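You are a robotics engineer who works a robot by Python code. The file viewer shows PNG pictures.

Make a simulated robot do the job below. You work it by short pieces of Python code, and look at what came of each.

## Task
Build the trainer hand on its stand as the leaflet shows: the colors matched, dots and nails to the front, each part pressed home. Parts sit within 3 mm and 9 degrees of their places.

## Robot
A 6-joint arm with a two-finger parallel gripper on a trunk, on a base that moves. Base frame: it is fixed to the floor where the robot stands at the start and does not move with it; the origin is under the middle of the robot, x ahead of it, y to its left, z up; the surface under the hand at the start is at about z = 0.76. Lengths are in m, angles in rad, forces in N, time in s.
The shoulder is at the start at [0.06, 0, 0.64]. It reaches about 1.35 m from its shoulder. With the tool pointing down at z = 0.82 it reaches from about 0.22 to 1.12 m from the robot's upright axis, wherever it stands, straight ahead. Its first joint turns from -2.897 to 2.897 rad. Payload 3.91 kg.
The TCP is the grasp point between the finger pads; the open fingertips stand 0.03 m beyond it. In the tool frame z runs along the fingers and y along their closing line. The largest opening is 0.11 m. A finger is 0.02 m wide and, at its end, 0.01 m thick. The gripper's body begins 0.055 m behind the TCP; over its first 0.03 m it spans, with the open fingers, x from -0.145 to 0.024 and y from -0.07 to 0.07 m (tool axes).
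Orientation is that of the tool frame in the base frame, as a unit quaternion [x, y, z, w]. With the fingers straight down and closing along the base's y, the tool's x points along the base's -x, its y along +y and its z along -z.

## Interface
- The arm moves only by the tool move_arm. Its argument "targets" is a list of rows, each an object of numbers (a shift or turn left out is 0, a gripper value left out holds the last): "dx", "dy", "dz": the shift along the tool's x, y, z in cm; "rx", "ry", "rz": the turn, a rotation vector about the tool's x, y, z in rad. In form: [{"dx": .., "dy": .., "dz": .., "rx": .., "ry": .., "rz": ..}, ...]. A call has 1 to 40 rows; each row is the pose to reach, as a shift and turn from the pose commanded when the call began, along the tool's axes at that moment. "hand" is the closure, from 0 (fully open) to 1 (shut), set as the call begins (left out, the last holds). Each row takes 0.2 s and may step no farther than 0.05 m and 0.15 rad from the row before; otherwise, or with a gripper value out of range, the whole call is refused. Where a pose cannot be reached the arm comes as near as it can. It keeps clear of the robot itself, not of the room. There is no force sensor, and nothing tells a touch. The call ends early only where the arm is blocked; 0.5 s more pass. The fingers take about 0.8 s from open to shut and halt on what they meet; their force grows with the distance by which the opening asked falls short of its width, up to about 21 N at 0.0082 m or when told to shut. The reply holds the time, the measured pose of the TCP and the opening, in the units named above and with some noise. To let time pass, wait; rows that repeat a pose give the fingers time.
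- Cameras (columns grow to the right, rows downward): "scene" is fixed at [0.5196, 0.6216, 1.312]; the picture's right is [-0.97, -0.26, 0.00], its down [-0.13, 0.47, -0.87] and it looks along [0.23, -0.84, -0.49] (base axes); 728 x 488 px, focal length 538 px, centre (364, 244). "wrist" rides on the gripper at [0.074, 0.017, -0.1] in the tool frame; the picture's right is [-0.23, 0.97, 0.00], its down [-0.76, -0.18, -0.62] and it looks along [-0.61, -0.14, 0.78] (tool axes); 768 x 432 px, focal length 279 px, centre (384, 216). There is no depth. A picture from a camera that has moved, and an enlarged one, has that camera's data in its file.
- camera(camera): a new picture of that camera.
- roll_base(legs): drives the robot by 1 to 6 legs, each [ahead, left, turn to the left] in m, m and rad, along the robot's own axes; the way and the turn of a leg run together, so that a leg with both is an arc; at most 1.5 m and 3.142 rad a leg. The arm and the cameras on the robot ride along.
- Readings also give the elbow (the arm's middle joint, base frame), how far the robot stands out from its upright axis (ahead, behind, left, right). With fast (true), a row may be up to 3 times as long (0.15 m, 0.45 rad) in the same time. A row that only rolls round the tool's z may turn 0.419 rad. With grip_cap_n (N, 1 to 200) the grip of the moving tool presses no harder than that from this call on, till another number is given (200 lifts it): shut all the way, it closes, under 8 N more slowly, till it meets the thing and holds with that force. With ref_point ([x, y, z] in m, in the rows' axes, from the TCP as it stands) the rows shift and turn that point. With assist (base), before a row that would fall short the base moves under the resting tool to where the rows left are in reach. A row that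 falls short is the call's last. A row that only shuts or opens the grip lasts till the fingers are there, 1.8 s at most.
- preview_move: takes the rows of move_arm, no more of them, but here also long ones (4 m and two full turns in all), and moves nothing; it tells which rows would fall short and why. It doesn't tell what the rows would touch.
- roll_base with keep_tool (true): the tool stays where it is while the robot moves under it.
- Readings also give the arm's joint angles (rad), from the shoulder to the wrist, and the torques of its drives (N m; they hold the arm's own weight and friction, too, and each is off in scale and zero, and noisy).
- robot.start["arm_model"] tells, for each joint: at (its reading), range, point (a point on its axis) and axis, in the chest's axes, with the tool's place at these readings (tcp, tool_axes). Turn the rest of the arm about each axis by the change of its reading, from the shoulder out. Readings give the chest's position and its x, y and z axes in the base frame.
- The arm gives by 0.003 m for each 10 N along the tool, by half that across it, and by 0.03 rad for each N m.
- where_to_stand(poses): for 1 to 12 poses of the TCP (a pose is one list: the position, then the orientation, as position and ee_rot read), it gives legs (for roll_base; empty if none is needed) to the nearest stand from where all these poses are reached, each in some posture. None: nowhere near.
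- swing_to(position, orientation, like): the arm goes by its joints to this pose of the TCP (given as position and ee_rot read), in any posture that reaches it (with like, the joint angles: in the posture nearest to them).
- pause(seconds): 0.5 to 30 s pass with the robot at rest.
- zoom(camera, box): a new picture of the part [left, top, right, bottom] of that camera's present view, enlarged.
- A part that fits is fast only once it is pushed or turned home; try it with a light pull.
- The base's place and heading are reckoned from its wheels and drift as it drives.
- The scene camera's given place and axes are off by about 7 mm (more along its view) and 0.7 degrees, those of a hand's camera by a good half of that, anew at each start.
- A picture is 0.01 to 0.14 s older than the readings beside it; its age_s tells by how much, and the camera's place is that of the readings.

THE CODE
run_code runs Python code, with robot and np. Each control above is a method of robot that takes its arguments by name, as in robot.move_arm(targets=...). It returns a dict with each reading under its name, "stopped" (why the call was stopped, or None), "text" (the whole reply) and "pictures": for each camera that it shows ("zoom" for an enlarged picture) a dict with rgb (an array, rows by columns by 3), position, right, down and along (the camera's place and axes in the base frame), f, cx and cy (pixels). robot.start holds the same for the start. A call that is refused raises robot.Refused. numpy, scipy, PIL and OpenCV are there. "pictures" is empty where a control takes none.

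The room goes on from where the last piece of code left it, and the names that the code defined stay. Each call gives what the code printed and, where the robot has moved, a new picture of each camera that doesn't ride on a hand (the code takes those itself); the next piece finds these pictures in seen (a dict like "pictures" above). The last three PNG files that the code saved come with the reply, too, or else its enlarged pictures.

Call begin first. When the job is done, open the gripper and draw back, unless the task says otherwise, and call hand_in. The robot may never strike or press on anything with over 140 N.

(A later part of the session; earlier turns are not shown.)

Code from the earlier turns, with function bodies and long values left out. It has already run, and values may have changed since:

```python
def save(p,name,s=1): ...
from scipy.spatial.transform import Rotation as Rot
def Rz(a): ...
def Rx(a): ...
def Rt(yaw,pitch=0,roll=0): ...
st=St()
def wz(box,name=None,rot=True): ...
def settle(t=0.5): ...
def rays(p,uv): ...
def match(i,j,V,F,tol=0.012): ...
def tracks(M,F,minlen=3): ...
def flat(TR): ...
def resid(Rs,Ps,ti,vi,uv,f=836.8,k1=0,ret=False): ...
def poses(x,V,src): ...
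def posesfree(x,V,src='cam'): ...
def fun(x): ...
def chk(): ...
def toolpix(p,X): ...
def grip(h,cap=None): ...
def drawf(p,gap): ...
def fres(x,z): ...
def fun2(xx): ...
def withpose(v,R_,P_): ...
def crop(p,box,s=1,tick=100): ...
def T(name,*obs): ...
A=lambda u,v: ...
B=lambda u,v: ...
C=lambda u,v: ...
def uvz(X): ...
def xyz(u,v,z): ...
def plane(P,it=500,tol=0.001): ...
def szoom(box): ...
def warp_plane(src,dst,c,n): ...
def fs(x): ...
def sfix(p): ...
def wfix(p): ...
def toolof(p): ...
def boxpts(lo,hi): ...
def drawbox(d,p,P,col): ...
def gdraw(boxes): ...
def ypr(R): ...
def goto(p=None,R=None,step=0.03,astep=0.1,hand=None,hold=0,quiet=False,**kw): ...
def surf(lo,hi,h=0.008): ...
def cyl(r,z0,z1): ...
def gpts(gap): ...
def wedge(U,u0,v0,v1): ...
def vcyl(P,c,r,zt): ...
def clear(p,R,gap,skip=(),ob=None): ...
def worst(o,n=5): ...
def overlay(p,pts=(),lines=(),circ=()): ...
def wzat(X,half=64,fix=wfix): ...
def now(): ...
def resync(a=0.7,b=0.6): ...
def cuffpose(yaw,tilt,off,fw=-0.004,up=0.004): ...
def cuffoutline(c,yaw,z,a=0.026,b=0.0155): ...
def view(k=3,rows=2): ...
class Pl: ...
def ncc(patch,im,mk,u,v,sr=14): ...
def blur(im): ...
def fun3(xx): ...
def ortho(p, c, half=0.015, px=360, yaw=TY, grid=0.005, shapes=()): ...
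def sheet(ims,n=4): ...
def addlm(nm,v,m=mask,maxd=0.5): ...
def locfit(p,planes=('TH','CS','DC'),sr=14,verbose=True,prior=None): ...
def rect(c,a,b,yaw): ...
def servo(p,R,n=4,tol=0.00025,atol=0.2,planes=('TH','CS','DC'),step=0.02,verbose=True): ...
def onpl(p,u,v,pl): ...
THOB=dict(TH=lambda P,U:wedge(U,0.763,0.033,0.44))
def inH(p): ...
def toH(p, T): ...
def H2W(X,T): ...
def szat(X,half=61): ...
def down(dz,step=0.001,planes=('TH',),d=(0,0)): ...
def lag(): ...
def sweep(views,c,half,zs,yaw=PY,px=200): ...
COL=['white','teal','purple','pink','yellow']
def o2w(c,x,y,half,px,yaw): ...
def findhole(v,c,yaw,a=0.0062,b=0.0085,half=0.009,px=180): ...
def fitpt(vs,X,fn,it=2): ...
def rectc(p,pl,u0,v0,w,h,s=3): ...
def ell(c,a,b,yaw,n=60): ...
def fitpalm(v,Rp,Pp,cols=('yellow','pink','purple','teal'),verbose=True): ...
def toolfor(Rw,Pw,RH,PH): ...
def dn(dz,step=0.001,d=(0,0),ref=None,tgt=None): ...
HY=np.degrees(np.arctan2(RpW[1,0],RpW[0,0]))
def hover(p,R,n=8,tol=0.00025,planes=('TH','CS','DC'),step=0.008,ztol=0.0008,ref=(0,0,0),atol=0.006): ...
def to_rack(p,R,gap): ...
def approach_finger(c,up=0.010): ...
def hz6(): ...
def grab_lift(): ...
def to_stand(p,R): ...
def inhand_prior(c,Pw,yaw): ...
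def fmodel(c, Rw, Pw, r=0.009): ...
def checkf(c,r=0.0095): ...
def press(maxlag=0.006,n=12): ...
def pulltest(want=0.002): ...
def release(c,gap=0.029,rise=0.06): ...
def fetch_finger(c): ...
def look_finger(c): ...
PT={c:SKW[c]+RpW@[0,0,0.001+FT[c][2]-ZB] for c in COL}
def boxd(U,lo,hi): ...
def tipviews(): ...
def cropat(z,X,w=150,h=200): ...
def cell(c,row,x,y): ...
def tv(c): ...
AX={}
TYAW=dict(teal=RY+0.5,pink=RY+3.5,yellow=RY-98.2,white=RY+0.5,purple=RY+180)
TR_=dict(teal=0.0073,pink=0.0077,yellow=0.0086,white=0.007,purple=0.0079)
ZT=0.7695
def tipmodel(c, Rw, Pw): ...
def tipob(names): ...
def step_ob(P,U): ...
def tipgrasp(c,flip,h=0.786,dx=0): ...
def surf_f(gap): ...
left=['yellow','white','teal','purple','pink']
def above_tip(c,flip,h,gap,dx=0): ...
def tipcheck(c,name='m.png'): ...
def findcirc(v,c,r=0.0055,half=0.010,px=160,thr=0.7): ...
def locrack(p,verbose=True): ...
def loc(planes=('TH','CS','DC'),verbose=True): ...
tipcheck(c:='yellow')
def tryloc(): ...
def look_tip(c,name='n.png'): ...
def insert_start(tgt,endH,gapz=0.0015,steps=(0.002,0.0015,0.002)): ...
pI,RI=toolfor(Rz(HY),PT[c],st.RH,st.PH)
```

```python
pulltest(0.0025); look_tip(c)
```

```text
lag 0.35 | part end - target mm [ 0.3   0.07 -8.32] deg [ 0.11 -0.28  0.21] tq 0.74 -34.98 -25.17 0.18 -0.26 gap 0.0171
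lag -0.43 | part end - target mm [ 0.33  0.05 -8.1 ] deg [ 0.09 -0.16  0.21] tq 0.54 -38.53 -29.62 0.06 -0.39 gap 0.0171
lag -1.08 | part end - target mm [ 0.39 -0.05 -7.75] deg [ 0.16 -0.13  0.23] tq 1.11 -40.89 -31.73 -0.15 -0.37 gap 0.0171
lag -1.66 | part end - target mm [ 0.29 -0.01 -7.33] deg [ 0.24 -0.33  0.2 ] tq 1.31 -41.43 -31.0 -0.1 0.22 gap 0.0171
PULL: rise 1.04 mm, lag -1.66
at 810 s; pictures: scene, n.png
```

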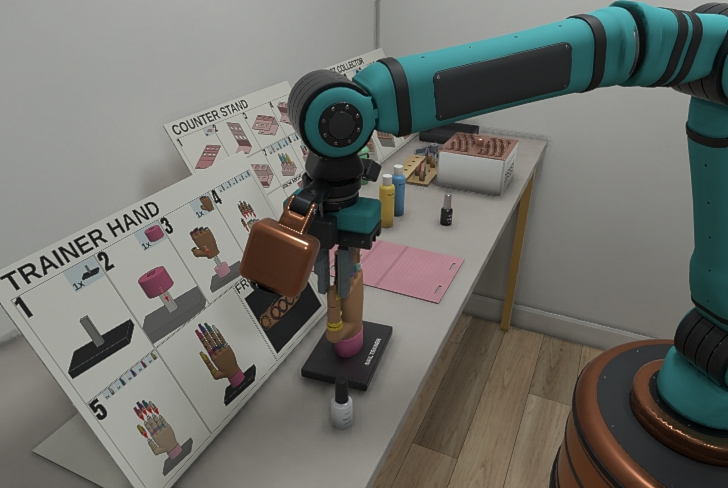

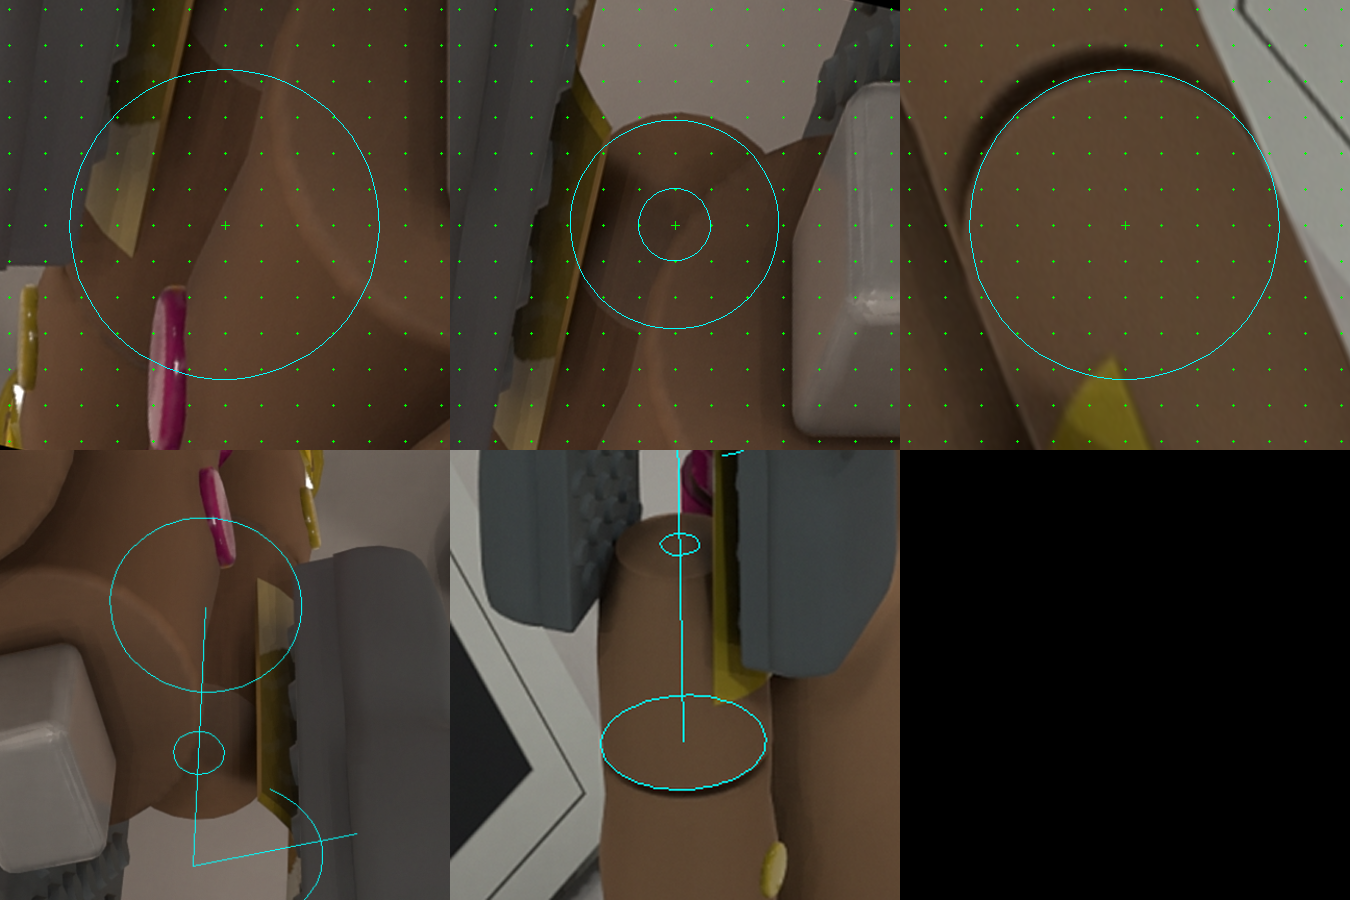

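```python
dn(0.004); dn(0.002); dn(0.002)
dn(-lag()+0.0003,0.002)
grip(1-0.026/0.11,200); settle(); a0=szat(PT[c]+[0,0,0.005],45)['rgb']; w0=wz([316,135,444,207])['rgb']
pS,RS_=toolfor(Rz(HY),PT[c]-[0,0,0.0082],st.RH,st.PH); hover(pS,RS_,n=8,ref=st.PH,tol=0.0003)
print('free',st.r['joint torques']); grip(1,4); grip(1,200); dn(0)
a1=szat(PT[c]+[0,0,0.005],45)['rgb']; w1=wz([316,135,444,207])['rgb']
for i in range(4):
    dn(-0.0007)
    if (H2W(st.ref,st.q['T'])-st.tgt)[2]>-0.007: break
a2=szat(PT[c]+[0,0,0.005],45)['rgb']; w2=wz([316,135,444,207])['rgb']
save(np.vstack([np.hstack([a[:,120:608] for a in(a0,a1,a2)]),np.hstack([a[:,140:628] for a in(w0,w1,w2)])]),'m.png')
```

```text
lag 2.34 | part end - target mm [ 0.26  0.01 -7.33] deg [ 0.33 -0.53  0.19] tq 0.02 -35.92 -24.77 -0.1 0.47 gap 0.0171
lag 4.02 | part end - target mm [ 0.25  0.02 -7.64] deg [ 0.37 -0.57  0.19] tq 0.48 -32.93 -22.55 0.0 0.52 gap 0.0171
lag 5.49 | part end - target mm [ 0.25 -0.03 -8.17] deg [ 0.41 -0.68  0.21] tq 0.44 -30.14 -19.15 -0.01 0.63 gap 0.0171
lag 0.37 | part end - target mm [ 0.27 -0.07 -8.1 ] deg [ 0.24 -0.42  0.2 ] tq 0.63 -37.8 -26.37 -0.07 0.33 gap 0.0171
gap 0.0262 None
hover 1 tries, last [[0.24, -0.04, 0.02]] deg [0.07 0.12 0.21]
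free [0.06, -37.22, 0.36, -27.61, 0.28, -0.22, 0.14]
gap 0.0179 None
gap 0.0172 None
lag -0.32 | part end - target mm [ 0.01  0.02 -8.51] deg [0.14 0.   0.22] tq 0.46 -38.06 -26.67 -0.16 0.46 gap 0.0172
lag -0.99 | part end - target mm [ 0.11  0.02 -8.49] deg [0.06 0.19 0.21] tq 0.98 -39.67 -29.23 -0.26 -0.16 gap 0.0172
lag -1.67 | part end - target mm [ 0.14  0.02 -8.47] deg [0.07 0.19 0.21] tq 0.31 -39.37 -29.98 -0.16 -0.02 gap 0.0172
lag -1.97 | part end - target mm [ 0.28 -0.01 -8.07] deg [0.05 0.24 0.21] tq 1.34 -41.2 -31.86 -0.32 -0.18 gap 0.0172
lag -1.25 | part end - target mm [ 0.22  0.03 -6.65] deg [0.11 0.04 0.18] tq 0.03 -41.75 -31.03 -0.11 0.37 gap 0.0172
at 823 s; pictures: scene, m.png
```

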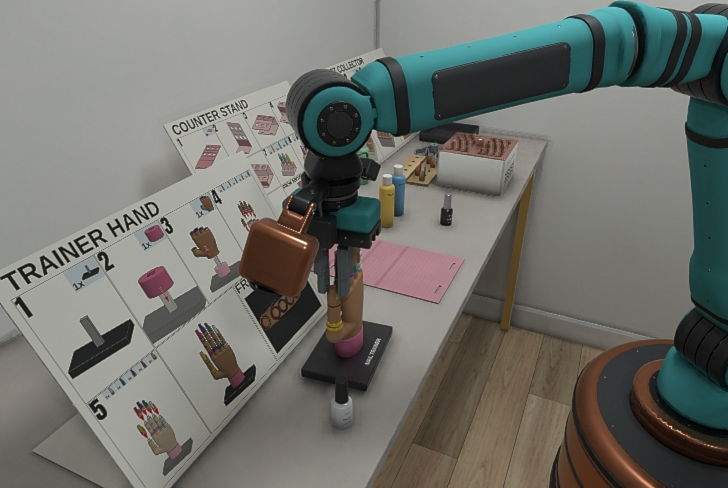

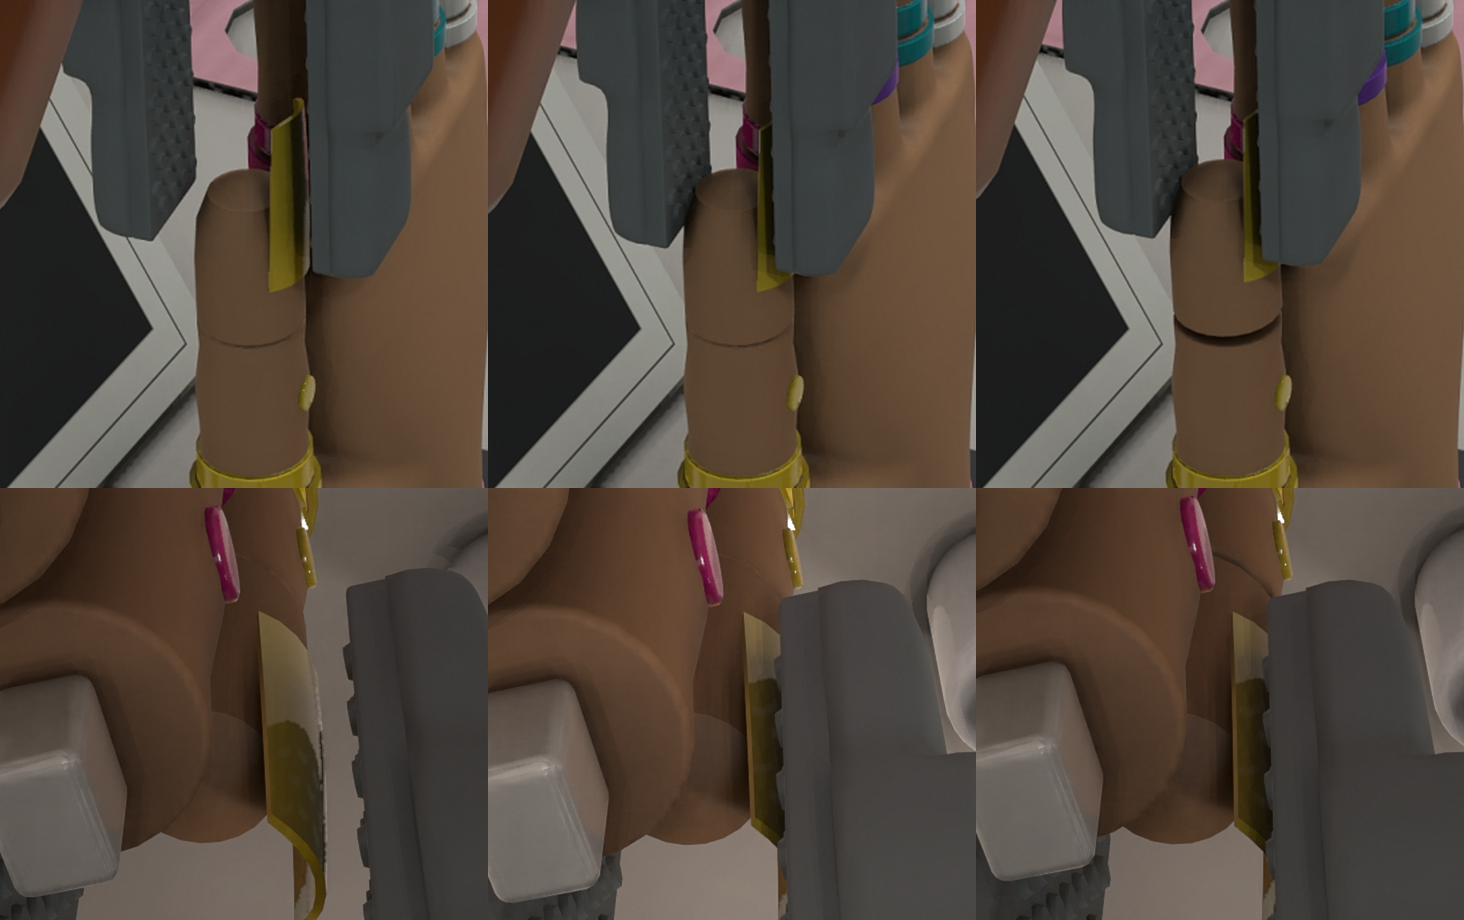

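```python
def press_home(maxlag=0.0078,n=16,dz=0.0014):
    for i in range(n):
        dn(dz)
        if lag()>maxlag: break
dn(0.004); press_home()
def release_tip(c,gap=0.026,rise=0.06):
    dn(-lag()+0.001,0.002); grip(1-gap/0.11,200); goto(st.p+[0,0,0.03],step=0.005,quiet=True); goto(st.p+[0,0,rise-0.03],step=0.012,quiet=True)
release_tip(c,rise=0.10); save(szat(PT[c]+[0,0,0.005],45),'z.png')
```

```text
lag 2.71 | part end - target mm [ 0.22  0.04 -6.69] deg [ 0.23 -0.09  0.19] tq 0.06 -33.86 -22.22 -0.16 0.53 gap 0.017
lag 3.17 | part end - target mm [ 0.19  0.03 -7.63] deg [ 0.22 -0.11  0.19] tq 0.72 -33.19 -21.76 -0.12 0.44 gap 0.017
lag 3.82 | part end - target mm [ 0.24  0.13 -8.38] deg [-0.08  0.02  0.18] tq -1.2 -31.8 -23.61 0.33 -0.41 gap 0.0169
lag 5.16 | part end - target mm [ 0.31  0.12 -8.44] deg [0.05 0.05 0.19] tq 0.71 -30.72 -20.97 0.06 -0.24 gap 0.0169
lag 6.48 | part end - target mm [ 0.32  0.17 -8.52] deg [-0.03  0.    0.17] tq -0.35 -29.2 -19.39 0.16 -0.45 gap 0.0169
lag 7.73 | part end - target mm [ 0.33  0.13 -8.67] deg [ 0.14 -0.04  0.19] tq 0.67 -26.78 -16.27 -0.13 -0.24 gap 0.0169
lag 9.03 | part end - target mm [ 0.18  0.13 -8.77] deg [ 0.09 -0.32  0.16] tq -1.05 -25.01 -12.8 0.4 0.15 gap 0.0169
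lag 1.18 | part end - target mm [ 0.13  0.08 -8.59] deg [-0.07 -0.13  0.17] tq -1.08 -36.26 -25.22 0.46 0.24 gap 0.0171
gap 0.026 None
at 837 s; pictures: scene, z.png
```

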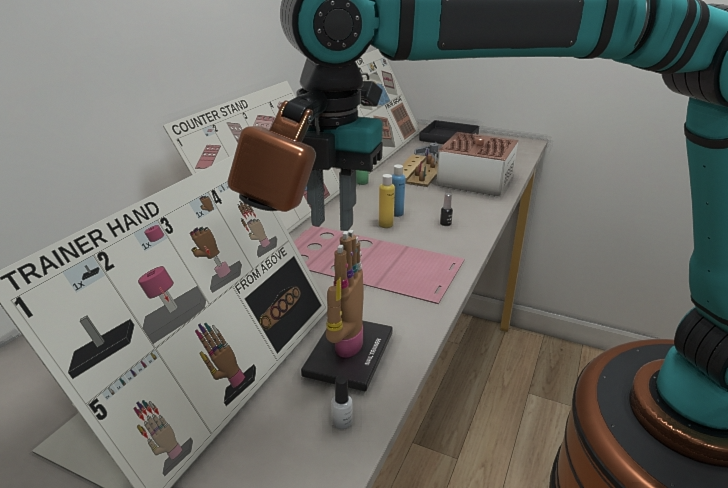

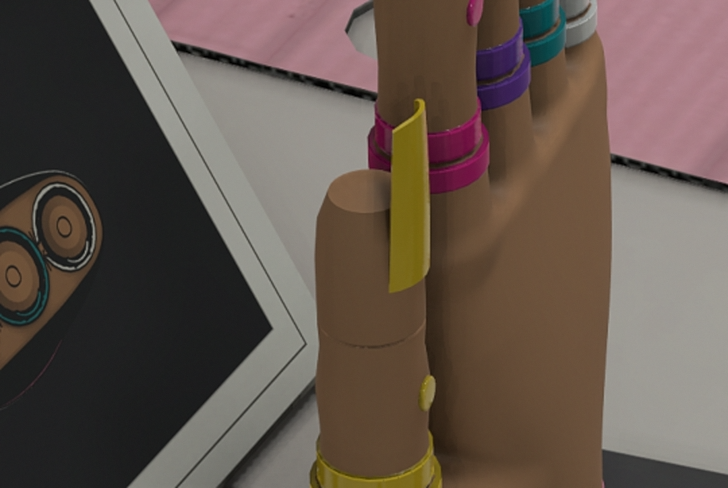

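```python
def go_tip(c,flip,h,gap,dx=0):
    st.rack=False; p,R=tipgrasp(c,flip,h,dx)
    goto([st.p[0],st.p[1],1.08],step=0.02,quiet=True)
    goto([0.70,-0.25,1.07],Rt(-10),step=0.04,quiet=True); goto([0.71,-0.60,1.02],R,step=0.04,quiet=True)
    st.rack=True; above_tip(c,flip,h,gap,dx)
    goto(np.r_[st.pG[:2],0.830],step=0.003,quiet=True); tryloc()
    e=st.q['T'][0]-st.p; assert np.abs(e[:2]).max()<0.0017
    hover(st.pG,st.RG,n=5,tol=0.0005,step=0.002); print(st.r['joint torques']); tipcheck(c,'a.png')
c='white'; go_tip(c,0,0.785,0.023)
```

```text
[('body-dust', 6), ('fing-purple', 8), ('fing-dust', 15), ('fing-step', 16)]
hover 6 tries, last [[-0.26, 0.45, -0.4], [0.13, -0.45, 0.24]] deg [0.2  0.09 0.1 ]
rack loc 3 [-0.  -0.   0.   0.1  0.  -0.1] [ 1.97 -2.08  0.54]
pos err [-0.81  0.37 -0.63] [0.48, -39.0, 0.52, -26.46, -0.1, -0.19, 0.23]
hover 5 tries, last [[-0.03, -0.53, -0.1], [-0.07, 0.36, 0.49]] deg [0.08 0.15 0.06]
[-0.33, -38.52, 0.57, -26.99, -0.2, -0.22, 0.18]
gap 0.0231
at 865 s; pictures: scene, a.png
```

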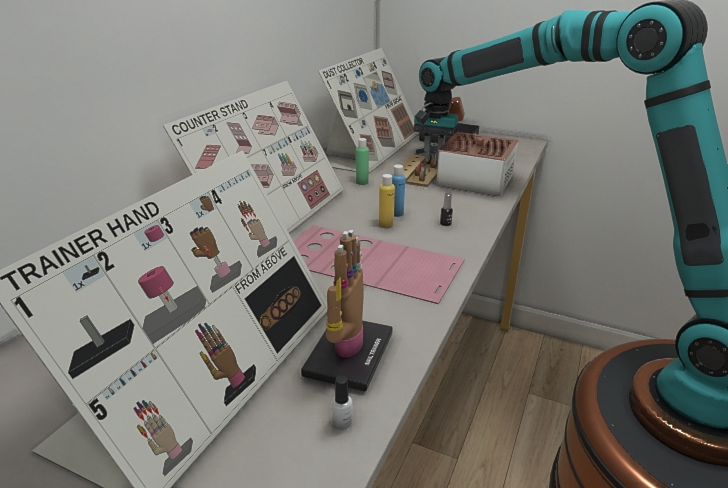

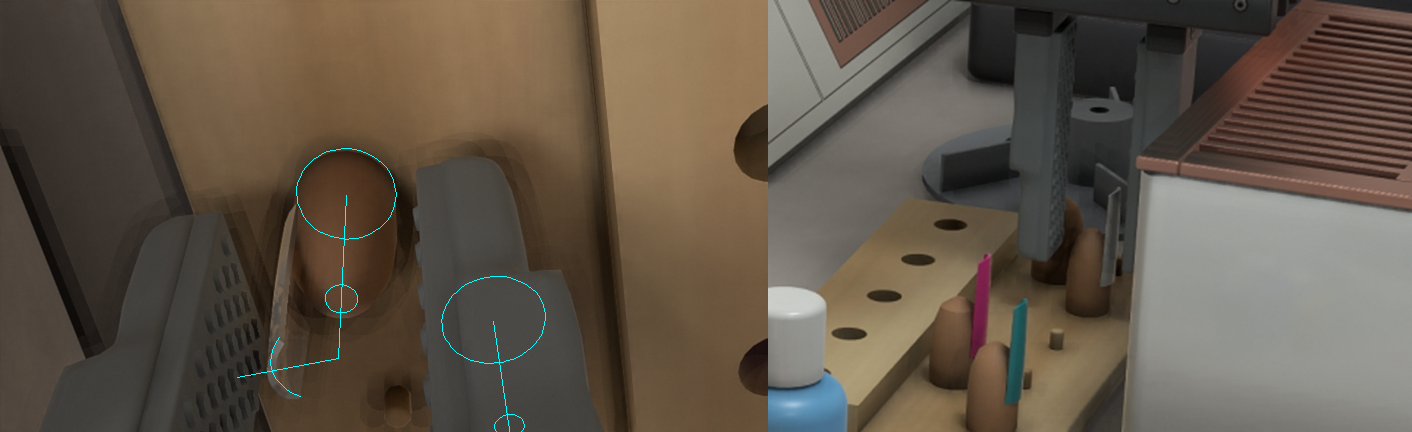

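```python
def take_tip(c,yawS=None):
    pre=wz([316,135,444,207])
    grip(1,4); grip(1,200); tryloc(); st.qg=st.q; g2=wz([316,135,444,207])
    goto(st.p+[0,0,0.004],step=0.001,quiet=True); print(st.r['joint torques'])
    goto(st.p+[0,0,0.010],step=0.002,quiet=True); g3=wz([316,135,444,207]); print(st.r['finger_gap'],st.r['joint torques'])
    sz=szat(np.r_[AX[c][:2],0.80],36)
    save(sheet([g['rgb'][:,100:600] for g in(pre,g2,g3)]+[sz['rgb'][30:462,114:614]],4),'m.png',0.75)
    assert st.r['finger_gap']>0.009
    st.RH,st.PH=inhand_prior(c,np.r_[AX[c][:2],ZT],TYAW[c]); print(st.PH,Rot.from_matrix(st.RH).as_euler('ZYX',degrees=True))
    st.rack=False; left.remove(c)
    pI,RI=toolfor(Rz(HY),PT[c],st.RH,st.PH)
    goto([st.p[0],st.p[1],0.88],step=0.008,quiet=True); goto([st.p[0],st.p[1],1.0],step=0.025,quiet=True)
    goto([0.70,-0.40,1.09],Rt(ypr(RI)[0]*0.5+ypr(st.R)[0]*0.5),step=0.035,quiet=True); goto([pI[0],pI[1],1.10],RI,step=0.035,quiet=True); settle(); resync(0.8,0.7)
    hover(pI+[0,0,0.045],RI,n=2,tol=0.0008,step=0.012); look_tip(c)
take_tip(c)
```

```text
gap 0.0142 None
gap 0.0133 None
rack loc 3 [-0.1 -0.   0.1  0.1 -0.  -0.1] [-0.18 -1.06 -0.33]
pos err [-0.3   0.63  1.11] [0.38, -37.25, 0.74, -25.22, -0.2, -0.02, 0.14]
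[-0.2, -39.51, 0.53, -26.94, -0.17, -0.14, 0.11]
0.0133 [0.39, -39.27, 0.81, -27.3, 0.0, -0.16, 0.05]
[ 0.0005  0.0015 -0.0466] [89.9226 -0.0136  0.1282]
hover 2 tries, last [[0.01, -1.54, 2.23], [-0.74, -0.18, -0.37]] deg [ 0.02 -0.1   0.14]
at 883 s; pictures: scene, m.png, n.png
```

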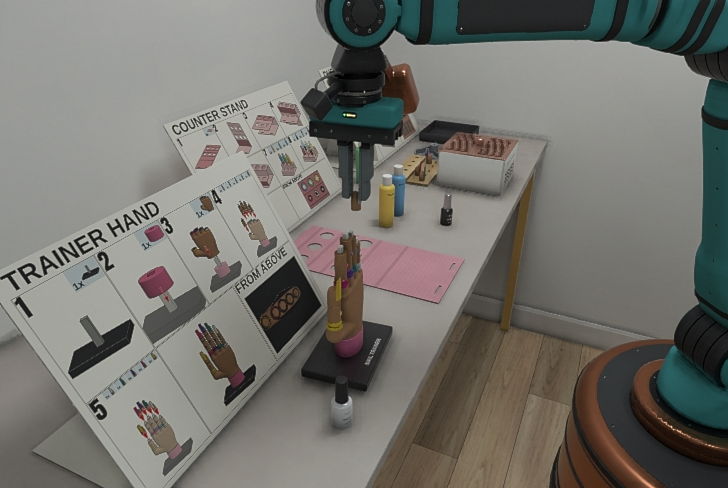

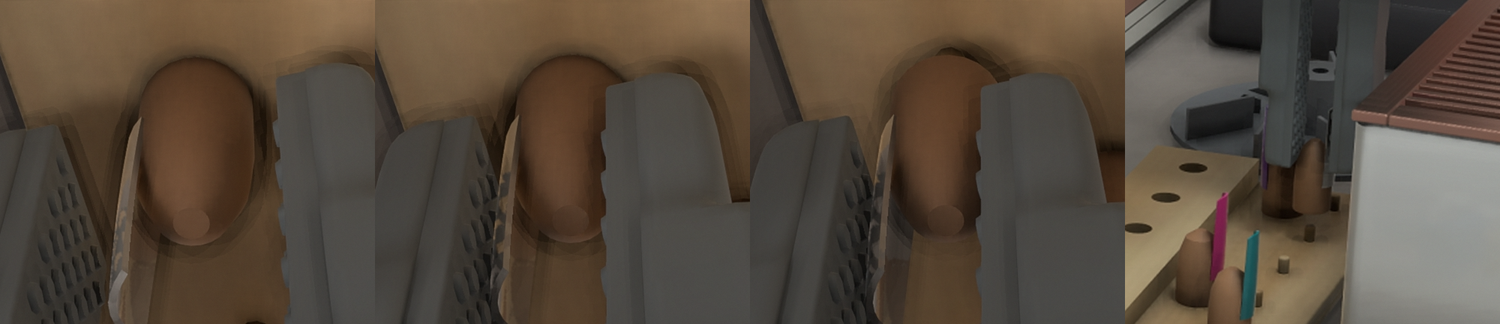

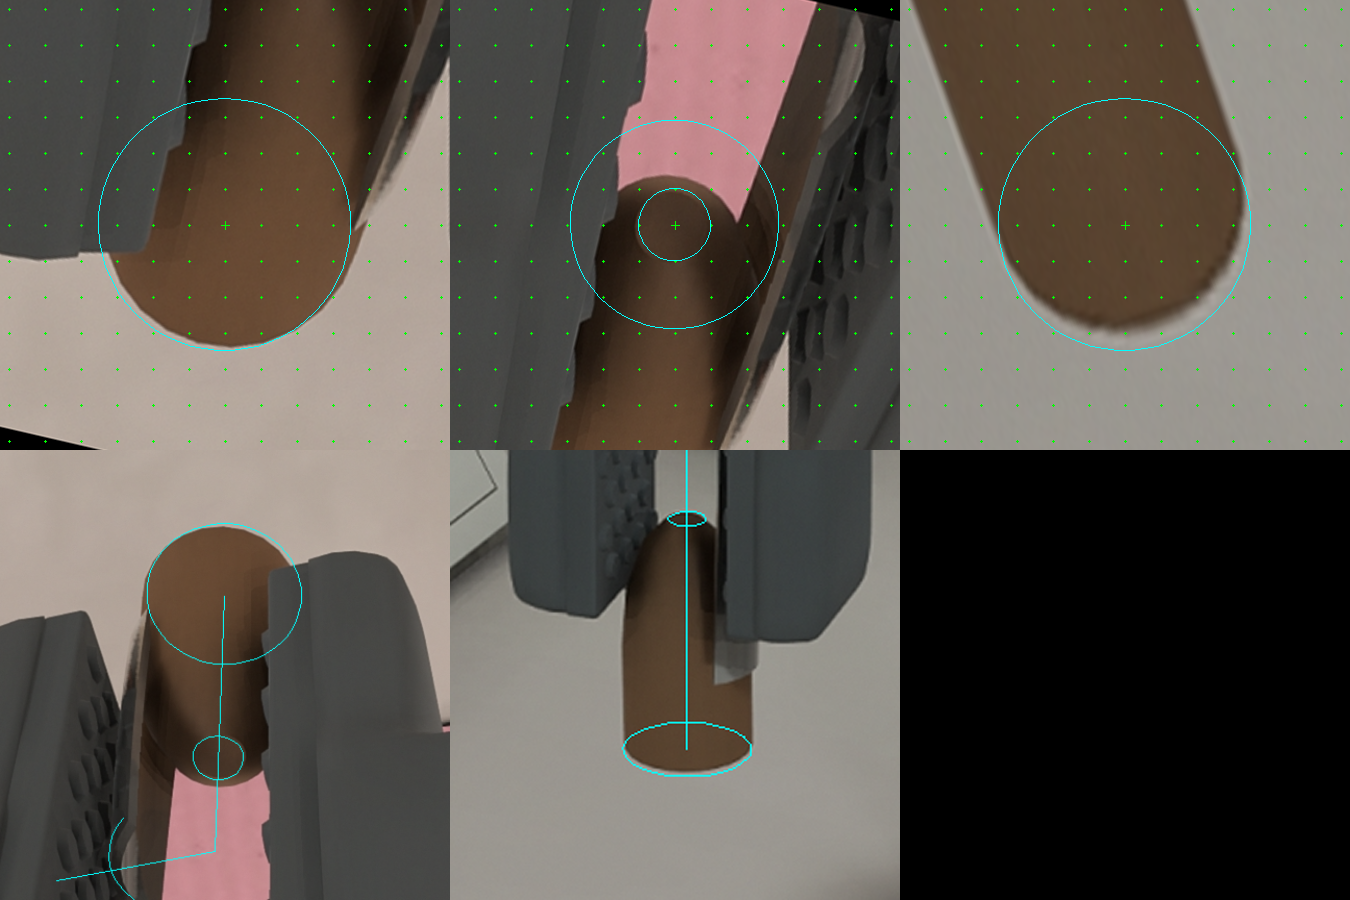

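```python
def look_tip2(c,name='n.png'):
    T_=st.q['T']; r=TR_[c]
    w=inH(wz([316,145,444,217])); sz=szat(H2W(st.PH,T_)+[0,0,0.015],45); sH=toH(sz,T_)
    L=tipmodel(c,st.RH,st.PH); top=st.PH+st.RH@[0,0,AX[c][2]-ZT]; nt=st.PH+st.RH@[0,0,0.04]
    g=lambda im:(255*(np.clip(im/ max(60,np.percentile(im[150:300,150:300],95)),0,1))**0.8).astype(np.uint8)
    ims=[ortho(w,st.PH,0.0125,450,0,0.002,[ell(st.PH,r,r,0)]),g(ortho(w,top,0.0125,450,0,0.002,[ell(top,x,x,0) for x in(.002,.0055)])),g(ortho(w,nt,0.0125,450,0,0.002,[L[1]])),
         ortho(sH,st.PH,0.0125,450,0,0.002,[ell(st.PH,r,r,0)]),g(ortho(sH,top,0.0125,450,0,0.002,[ell(top,x,x,0) for x in(.002,.0055)])),g(ortho(sH,nt,0.0125,450,0,0.002,[L[1]]))]
    save(sheet(ims,3),name)
st.PH=st.PH+[-0.0001,-0.0002,0.0004]; TR_['white']=0.0069
look_tip2(c)
```

```text
at 883 s; pictures: n.png
```

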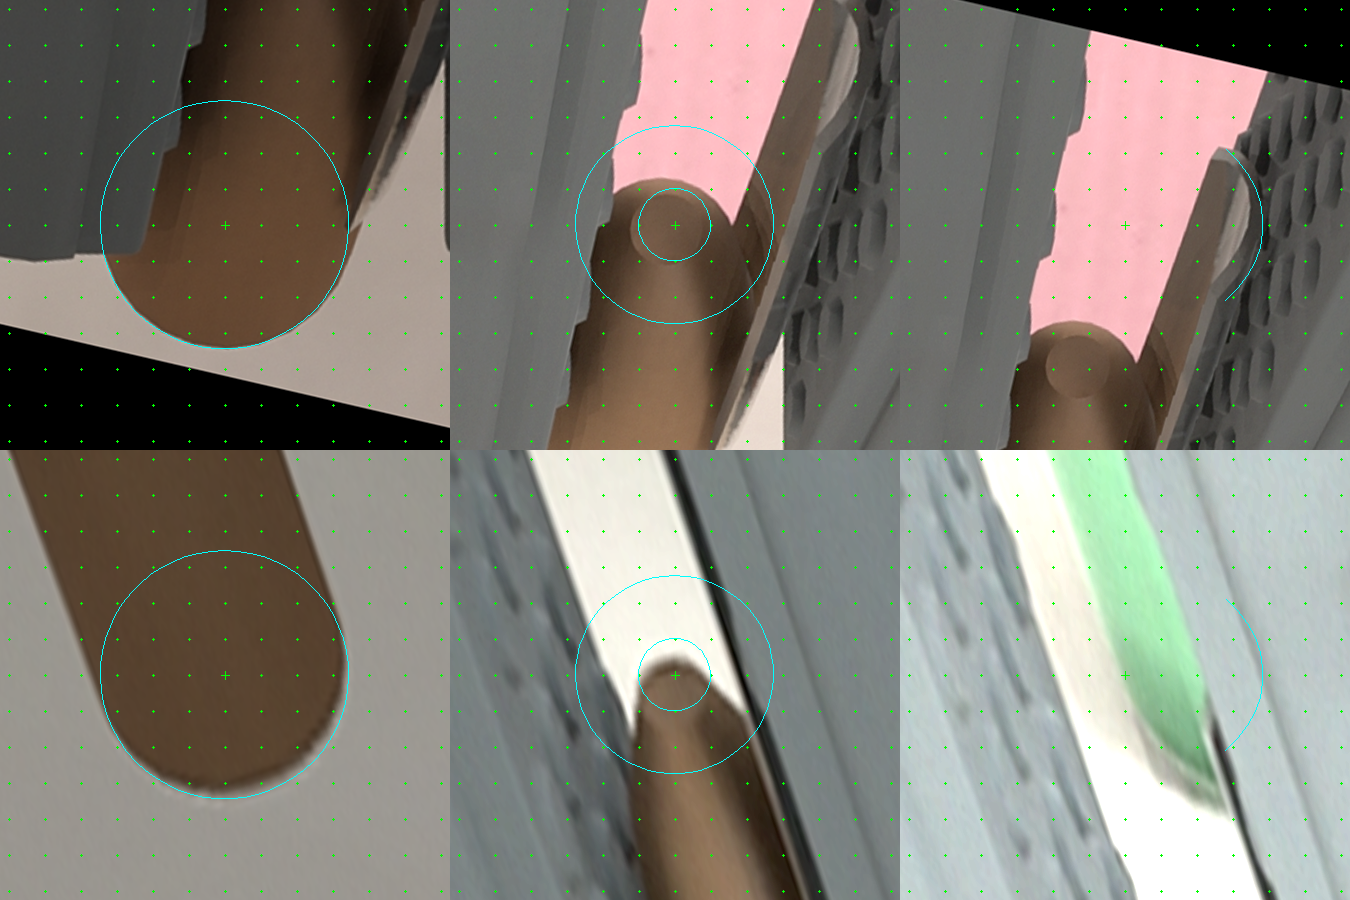

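```python
st.RH=Rx(-1.0)@st.RH
def seat_tip(c):
    pE,RI=toolfor(Rz(HY),PT[c],st.RH,st.PH); st.ref=st.PH; st.tgt=PT[c]
    hover(pE+[0,0,0.012],RI,n=2,tol=0.0008,step=0.006,ref=st.PH)
    hover(pE+[0,0,0.0012],RI,n=12,ref=st.PH,step=0.004,ztol=0.0007)
    depth=lambda:-(H2W(st.ref,st.q['T'])-st.tgt)[2]
    for i in range(8):
        dn(0.0013)
        if depth()>0.0032: break
        if lag()>0.0045: print('BLOCKED'); look_tip2(c); return False
    press_home(); print('depth mm',depth()*1e3); look_tip2(c); return True
ok=seat_tip(c); save(szat(PT[c]+[0,0,0.0],45),'z.png')
```

```text
hover 1 tries, last [[-0.14, -0.02, -0.31]] deg [-0.23 -0.07  0.14]
hover 11 tries, last [[0.37, -0.19, 0.71], [0.12, 0.06, -0.45]] deg [ 0.07 -0.12  0.08]
lag 0.41 | part end - target mm [0.34 0.09 0.31] deg [ 0.15 -0.11  0.08] tq 0.31 -32.43 -27.43 -0.17 0.03 gap 0.0133
lag 0.61 | part end - target mm [ 0.02 -0.1  -0.78] deg [ 0.27 -0.33  0.12] tq 1.19 -31.43 -24.89 -0.39 0.53 gap 0.0133
lag 1.02 | part end - target mm [ 0.26  0.01 -1.68] deg [ 0.22 -0.17  0.09] tq 0.57 -30.57 -25.62 -0.46 0.18 gap 0.0133
lag 1.47 | part end - target mm [ 0.25  0.01 -2.52] deg [ 0.21 -0.16  0.11] tq 0.95 -29.09 -24.1 -0.45 0.12 gap 0.0133
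lag 1.97 | part end - target mm [ 0.35 -0.03 -3.33] deg [ 0.15 -0.14  0.11] tq 0.62 -29.41 -23.25 -0.24 -0.05 gap 0.0133
lag 2.57 | part end - target mm [ 0.25  0.26 -4.12] deg [-0.03 -0.23  0.06] tq -0.7 -28.16 -22.83 0.02 -0.11 gap 0.0133
lag 3.48 | part end - target mm [ 0.25  0.17 -4.61] deg [-0.07 -0.26  0.09] tq -1.34 -27.8 -22.14 0.4 -0.14 gap 0.0133
lag 2.01 | part end - target mm [ 0.38  0.14 -7.48] deg [ 0.14 -0.14  0.08] tq 0.85 -28.3 -22.54 -0.27 -0.03 gap 0.0133
lag 2.61 | part end - target mm [ 0.38  0.06 -8.28] deg [ 0.2  -0.14  0.1 ] tq 1.16 -27.83 -22.42 -0.49 -0.22 gap 0.0133
lag 3.87 | part end - target mm [ 0.38  0.04 -8.42] deg [ 0.23 -0.21  0.1 ] tq 1.08 -25.61 -20.4 -0.58 -0.13 gap 0.0133
lag 5.07 | part end - target mm [ 0.6   0.14 -8.63] deg [ 0.06 -0.19  0.09] tq 1.2 -24.46 -18.1 -0.24 -0.21 gap 0.0133
lag 6.39 | part end - target mm [ 0.73  0.2  -8.7 ] deg [ 0.16 -0.24  0.08] tq 0.29 -24.66 -16.8 -0.36 -0.36 gap 0.0133
lag 7.74 | part end - target mm [ 0.75  0.38 -8.74] deg [ 0.07 -0.39  0.03] tq -0.36 -21.97 -14.62 0.22 -0.18 gap 0.0133
lag 8.25 | part end - target mm [ 0.68  0.48 -9.63] deg [ 0.06 -0.47  0.09] tq -0.52 -21.79 -14.57 0.27 -0.19 gap 0.013
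depth mm 9.632230857677172
at 912 s; pictures: scene, n.png, z.png
```

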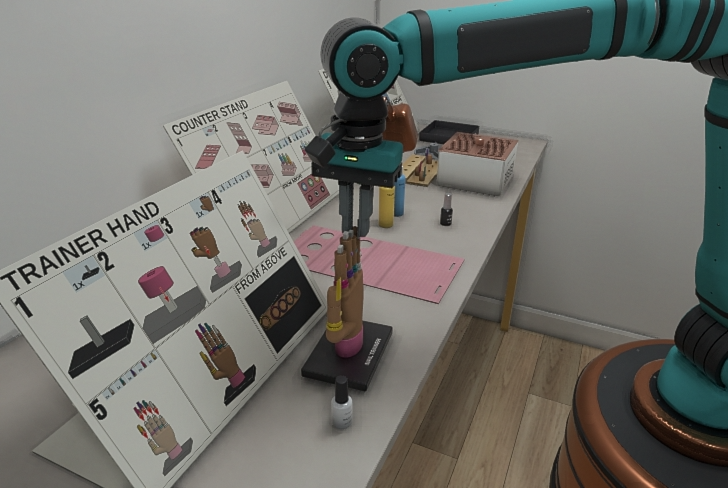

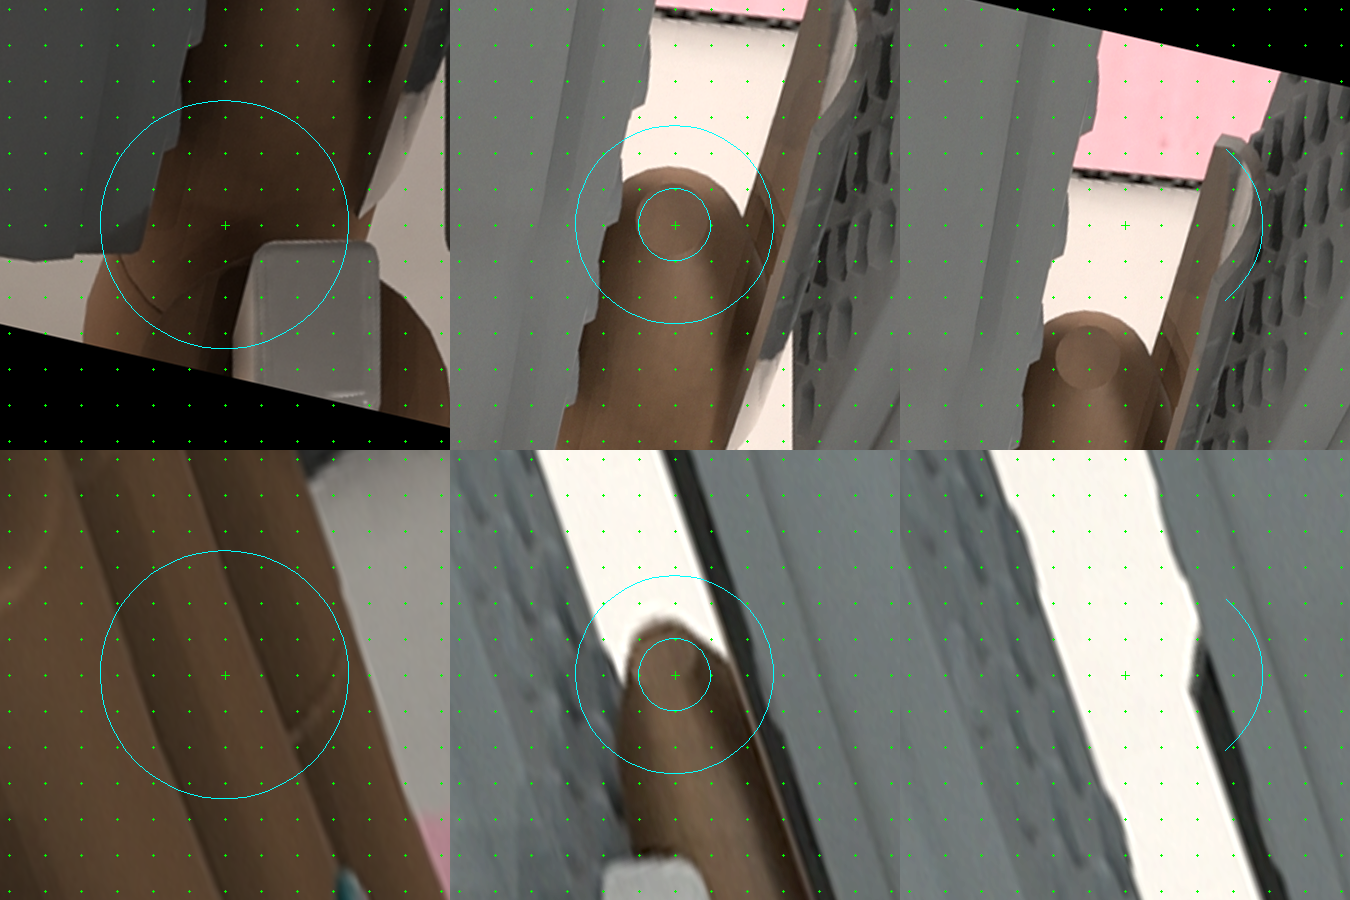

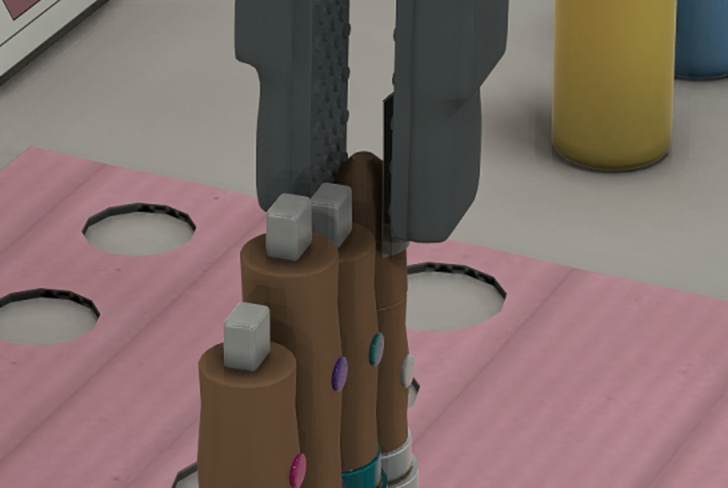

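```python
release_tip(c,0.024,0.08); save(szat(PT[c]+[0,0,0.0],45),'z.png')
c='teal'; go_tip(c,0,0.785,0.024)
```

```text
lag 1.12 | part end - target mm [ 0.79  0.37 -9.53] deg [ 0.13 -0.15  0.1 ] tq 0.61 -29.92 -23.94 -0.41 -0.32 gap 0.013
gap 0.0242 None
[('body-dust', 6), ('cop-dust', 6), ('fing-dust', 9), ('box-dust', 14)]
hover 4 tries, last [[0.14, -0.62, 0.26], [0.3, 0.26, 0.18]] deg [0.13 0.21 0.09]
rack loc 3 [ 0.1  0.1  0.  -0.1 -0.2  0.1] [ 1.47 -0.97 -0.38]
pos err [0.03 0.05 0.42] [0.12, -35.24, 0.13, -26.54, -0.03, -0.2, 0.06]
hover 3 tries, last [[-0.17, -0.09, 0.95], [0.15, 0.05, -0.38]] deg [-0.02 -0.18  0.1 ]
[0.24, -35.16, 0.57, -26.26, -0.13, -0.12, 0.07]
gap 0.0242
at 939 s; pictures: scene, z.png, a.png
```

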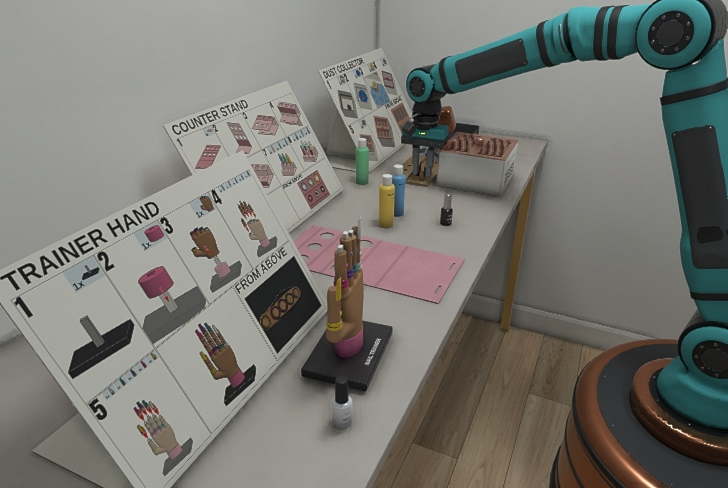

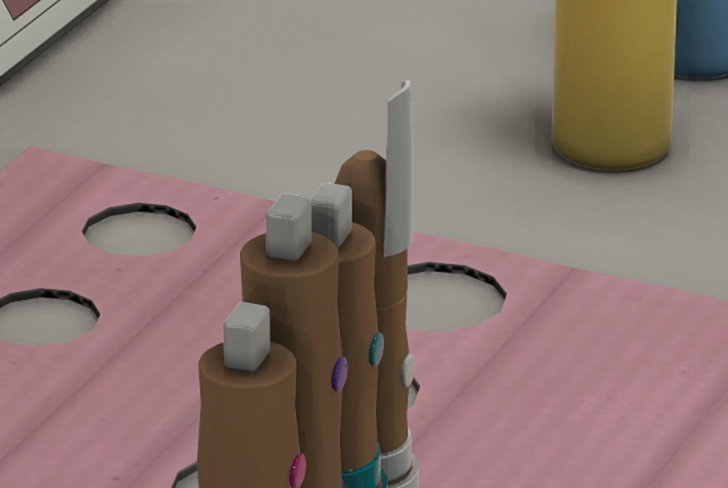

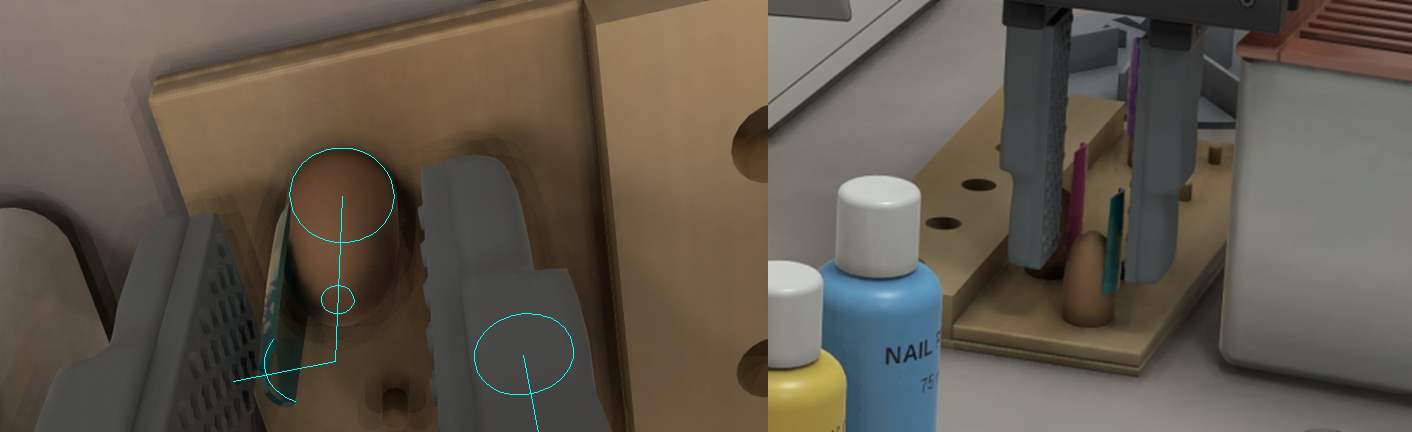

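```python
look_tip=look_tip2
take_tip(c)
```

```text
gap 0.0151 None
gap 0.015 None
rack loc 3 [ 0.1  0.1  0.  -0.2 -0.1  0.1] [ 0.24 -0.78 -0.5 ]
pos err [0.08 0.05 0.14] [0.44, -34.22, 0.76, -25.0, -0.2, -0.05, 0.05]
[-0.79, -34.8, 0.31, -26.54, -0.04, -0.15, 0.11]
0.015 [0.27, -35.9, 0.42, -26.68, -0.01, -0.2, 0.09]
[ 0.0002  0.0011 -0.0456] [89.9103 -0.0606 -0.1985]
hover 2 tries, last [[-1.35, 0.01, -0.53], [-0.27, 1.04, -0.06]] deg [ 0.27 -0.16  0.06]
at 958 s; pictures: scene, m.png, n.png
```

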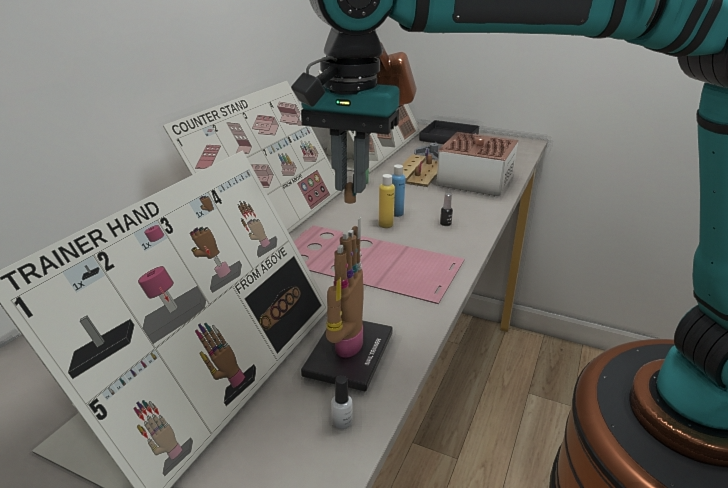

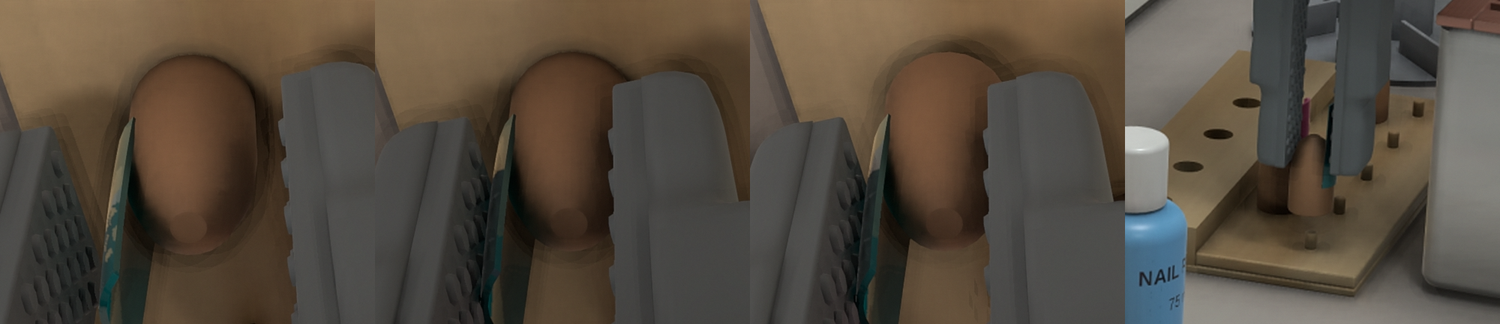

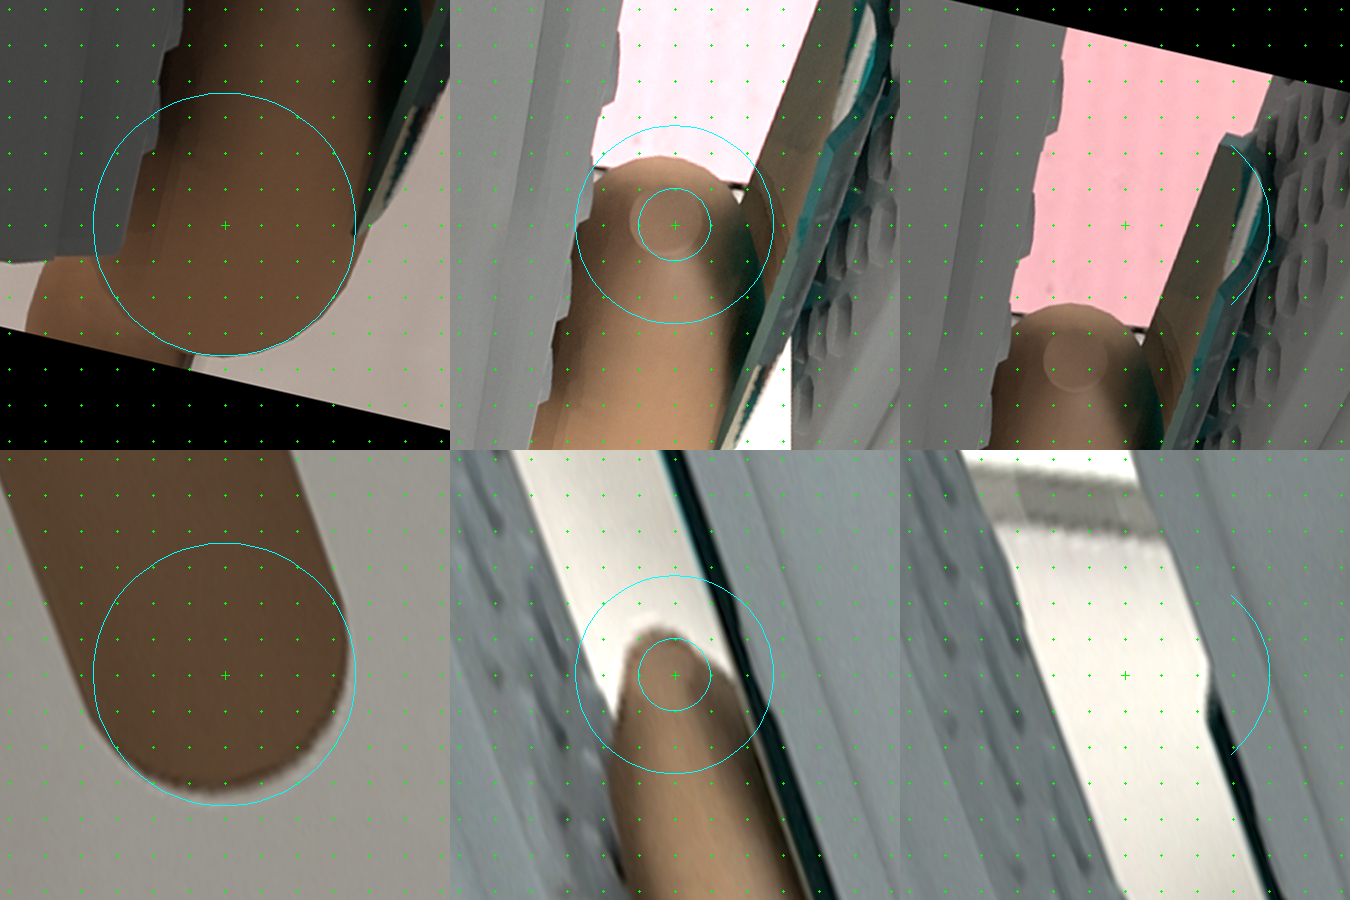

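```python
st.PH=st.PH+[-0.0001,0.0001,0.0003]; st.RH=Rx(-0.8)@st.RH
def press_home(maxlag=0.0062,n=16,dz=0.0014):
    for i in range(n):
        dn(dz)
        if lag()>maxlag: break
ok=seat_tip(c); save(szat(PT[c]+[0,0,0.0],45),'z.png')
```

```text
hover 2 tries, last [[0.61, 0.8, -0.38], [0.01, 0.36, -1.02]] deg [-0.16  0.16  0.03]
hover 12 tries, last [[0.64, -0.2, 0.59], [0.24, -0.08, 0.35]] deg [-0.28 -0.09  0.02]
lag 0.23 | part end - target mm [-0.22  0.42  0.14] deg [-0.25 -0.26  0.03] tq -0.57 -33.86 -26.92 0.09 0.31 gap 0.015
lag 0.72 | part end - target mm [-0.22  0.32 -0.66] deg [-0.13 -0.36  0.03] tq 0.09 -32.94 -24.63 -0.05 0.68 gap 0.015
lag 1.03 | part end - target mm [ 0.01  0.24 -1.67] deg [-0.16 -0.13  0.05] tq 0.42 -31.56 -25.78 -0.25 0.17 gap 0.015
lag 1.34 | part end - target mm [-0.08  0.28 -2.64] deg [-0.06 -0.33  0.04] tq 0.35 -30.69 -23.08 -0.31 0.6 gap 0.015
lag 2.04 | part end - target mm [-0.12  0.25 -3.25] deg [-0.05 -0.37  0.04] tq 0.51 -30.85 -22.18 -0.3 0.69 gap 0.015
lag 2.52 | part end - target mm [-0.18  0.22 -4.16] deg [-0.03 -0.44  0.04] tq 0.6 -29.54 -21.54 -0.21 0.79 gap 0.015
lag 3.44 | part end - target mm [-0.2   0.19 -4.64] deg [-0.03 -0.47  0.04] tq 0.37 -29.25 -20.01 -0.22 0.87 gap 0.015
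lag 2.58 | part end - target mm [-0.21  0.08 -6.9 ] deg [-0.03 -0.42  0.07] tq 0.72 -30.91 -22.49 -0.18 0.8 gap 0.015
lag 2.49 | part end - target mm [-0.15  0.23 -8.39] deg [-0.06 -0.41  0.02] tq -0.05 -30.64 -22.03 -0.2 0.81 gap 0.015
lag 3.78 | part end - target mm [ 0.01  0.22 -8.51] deg [-0.13 -0.24  0.03] tq 1.16 -26.58 -20.32 -0.39 0.23 gap 0.015
lag 5.13 | part end - target mm [ 0.03  0.23 -8.56] deg [-0.25 -0.24  0.03] tq -0.74 -24.94 -18.51 0.15 -0.05 gap 0.015
lag 6.42 | part end - target mm [-0.18  0.22 -8.66] deg [-0.13 -0.51  0.03] tq -0.12 -24.95 -15.75 0.06 0.59 gap 0.015
depth mm 8.660745762217314
at 986 s; pictures: scene, n.png, z.png
```

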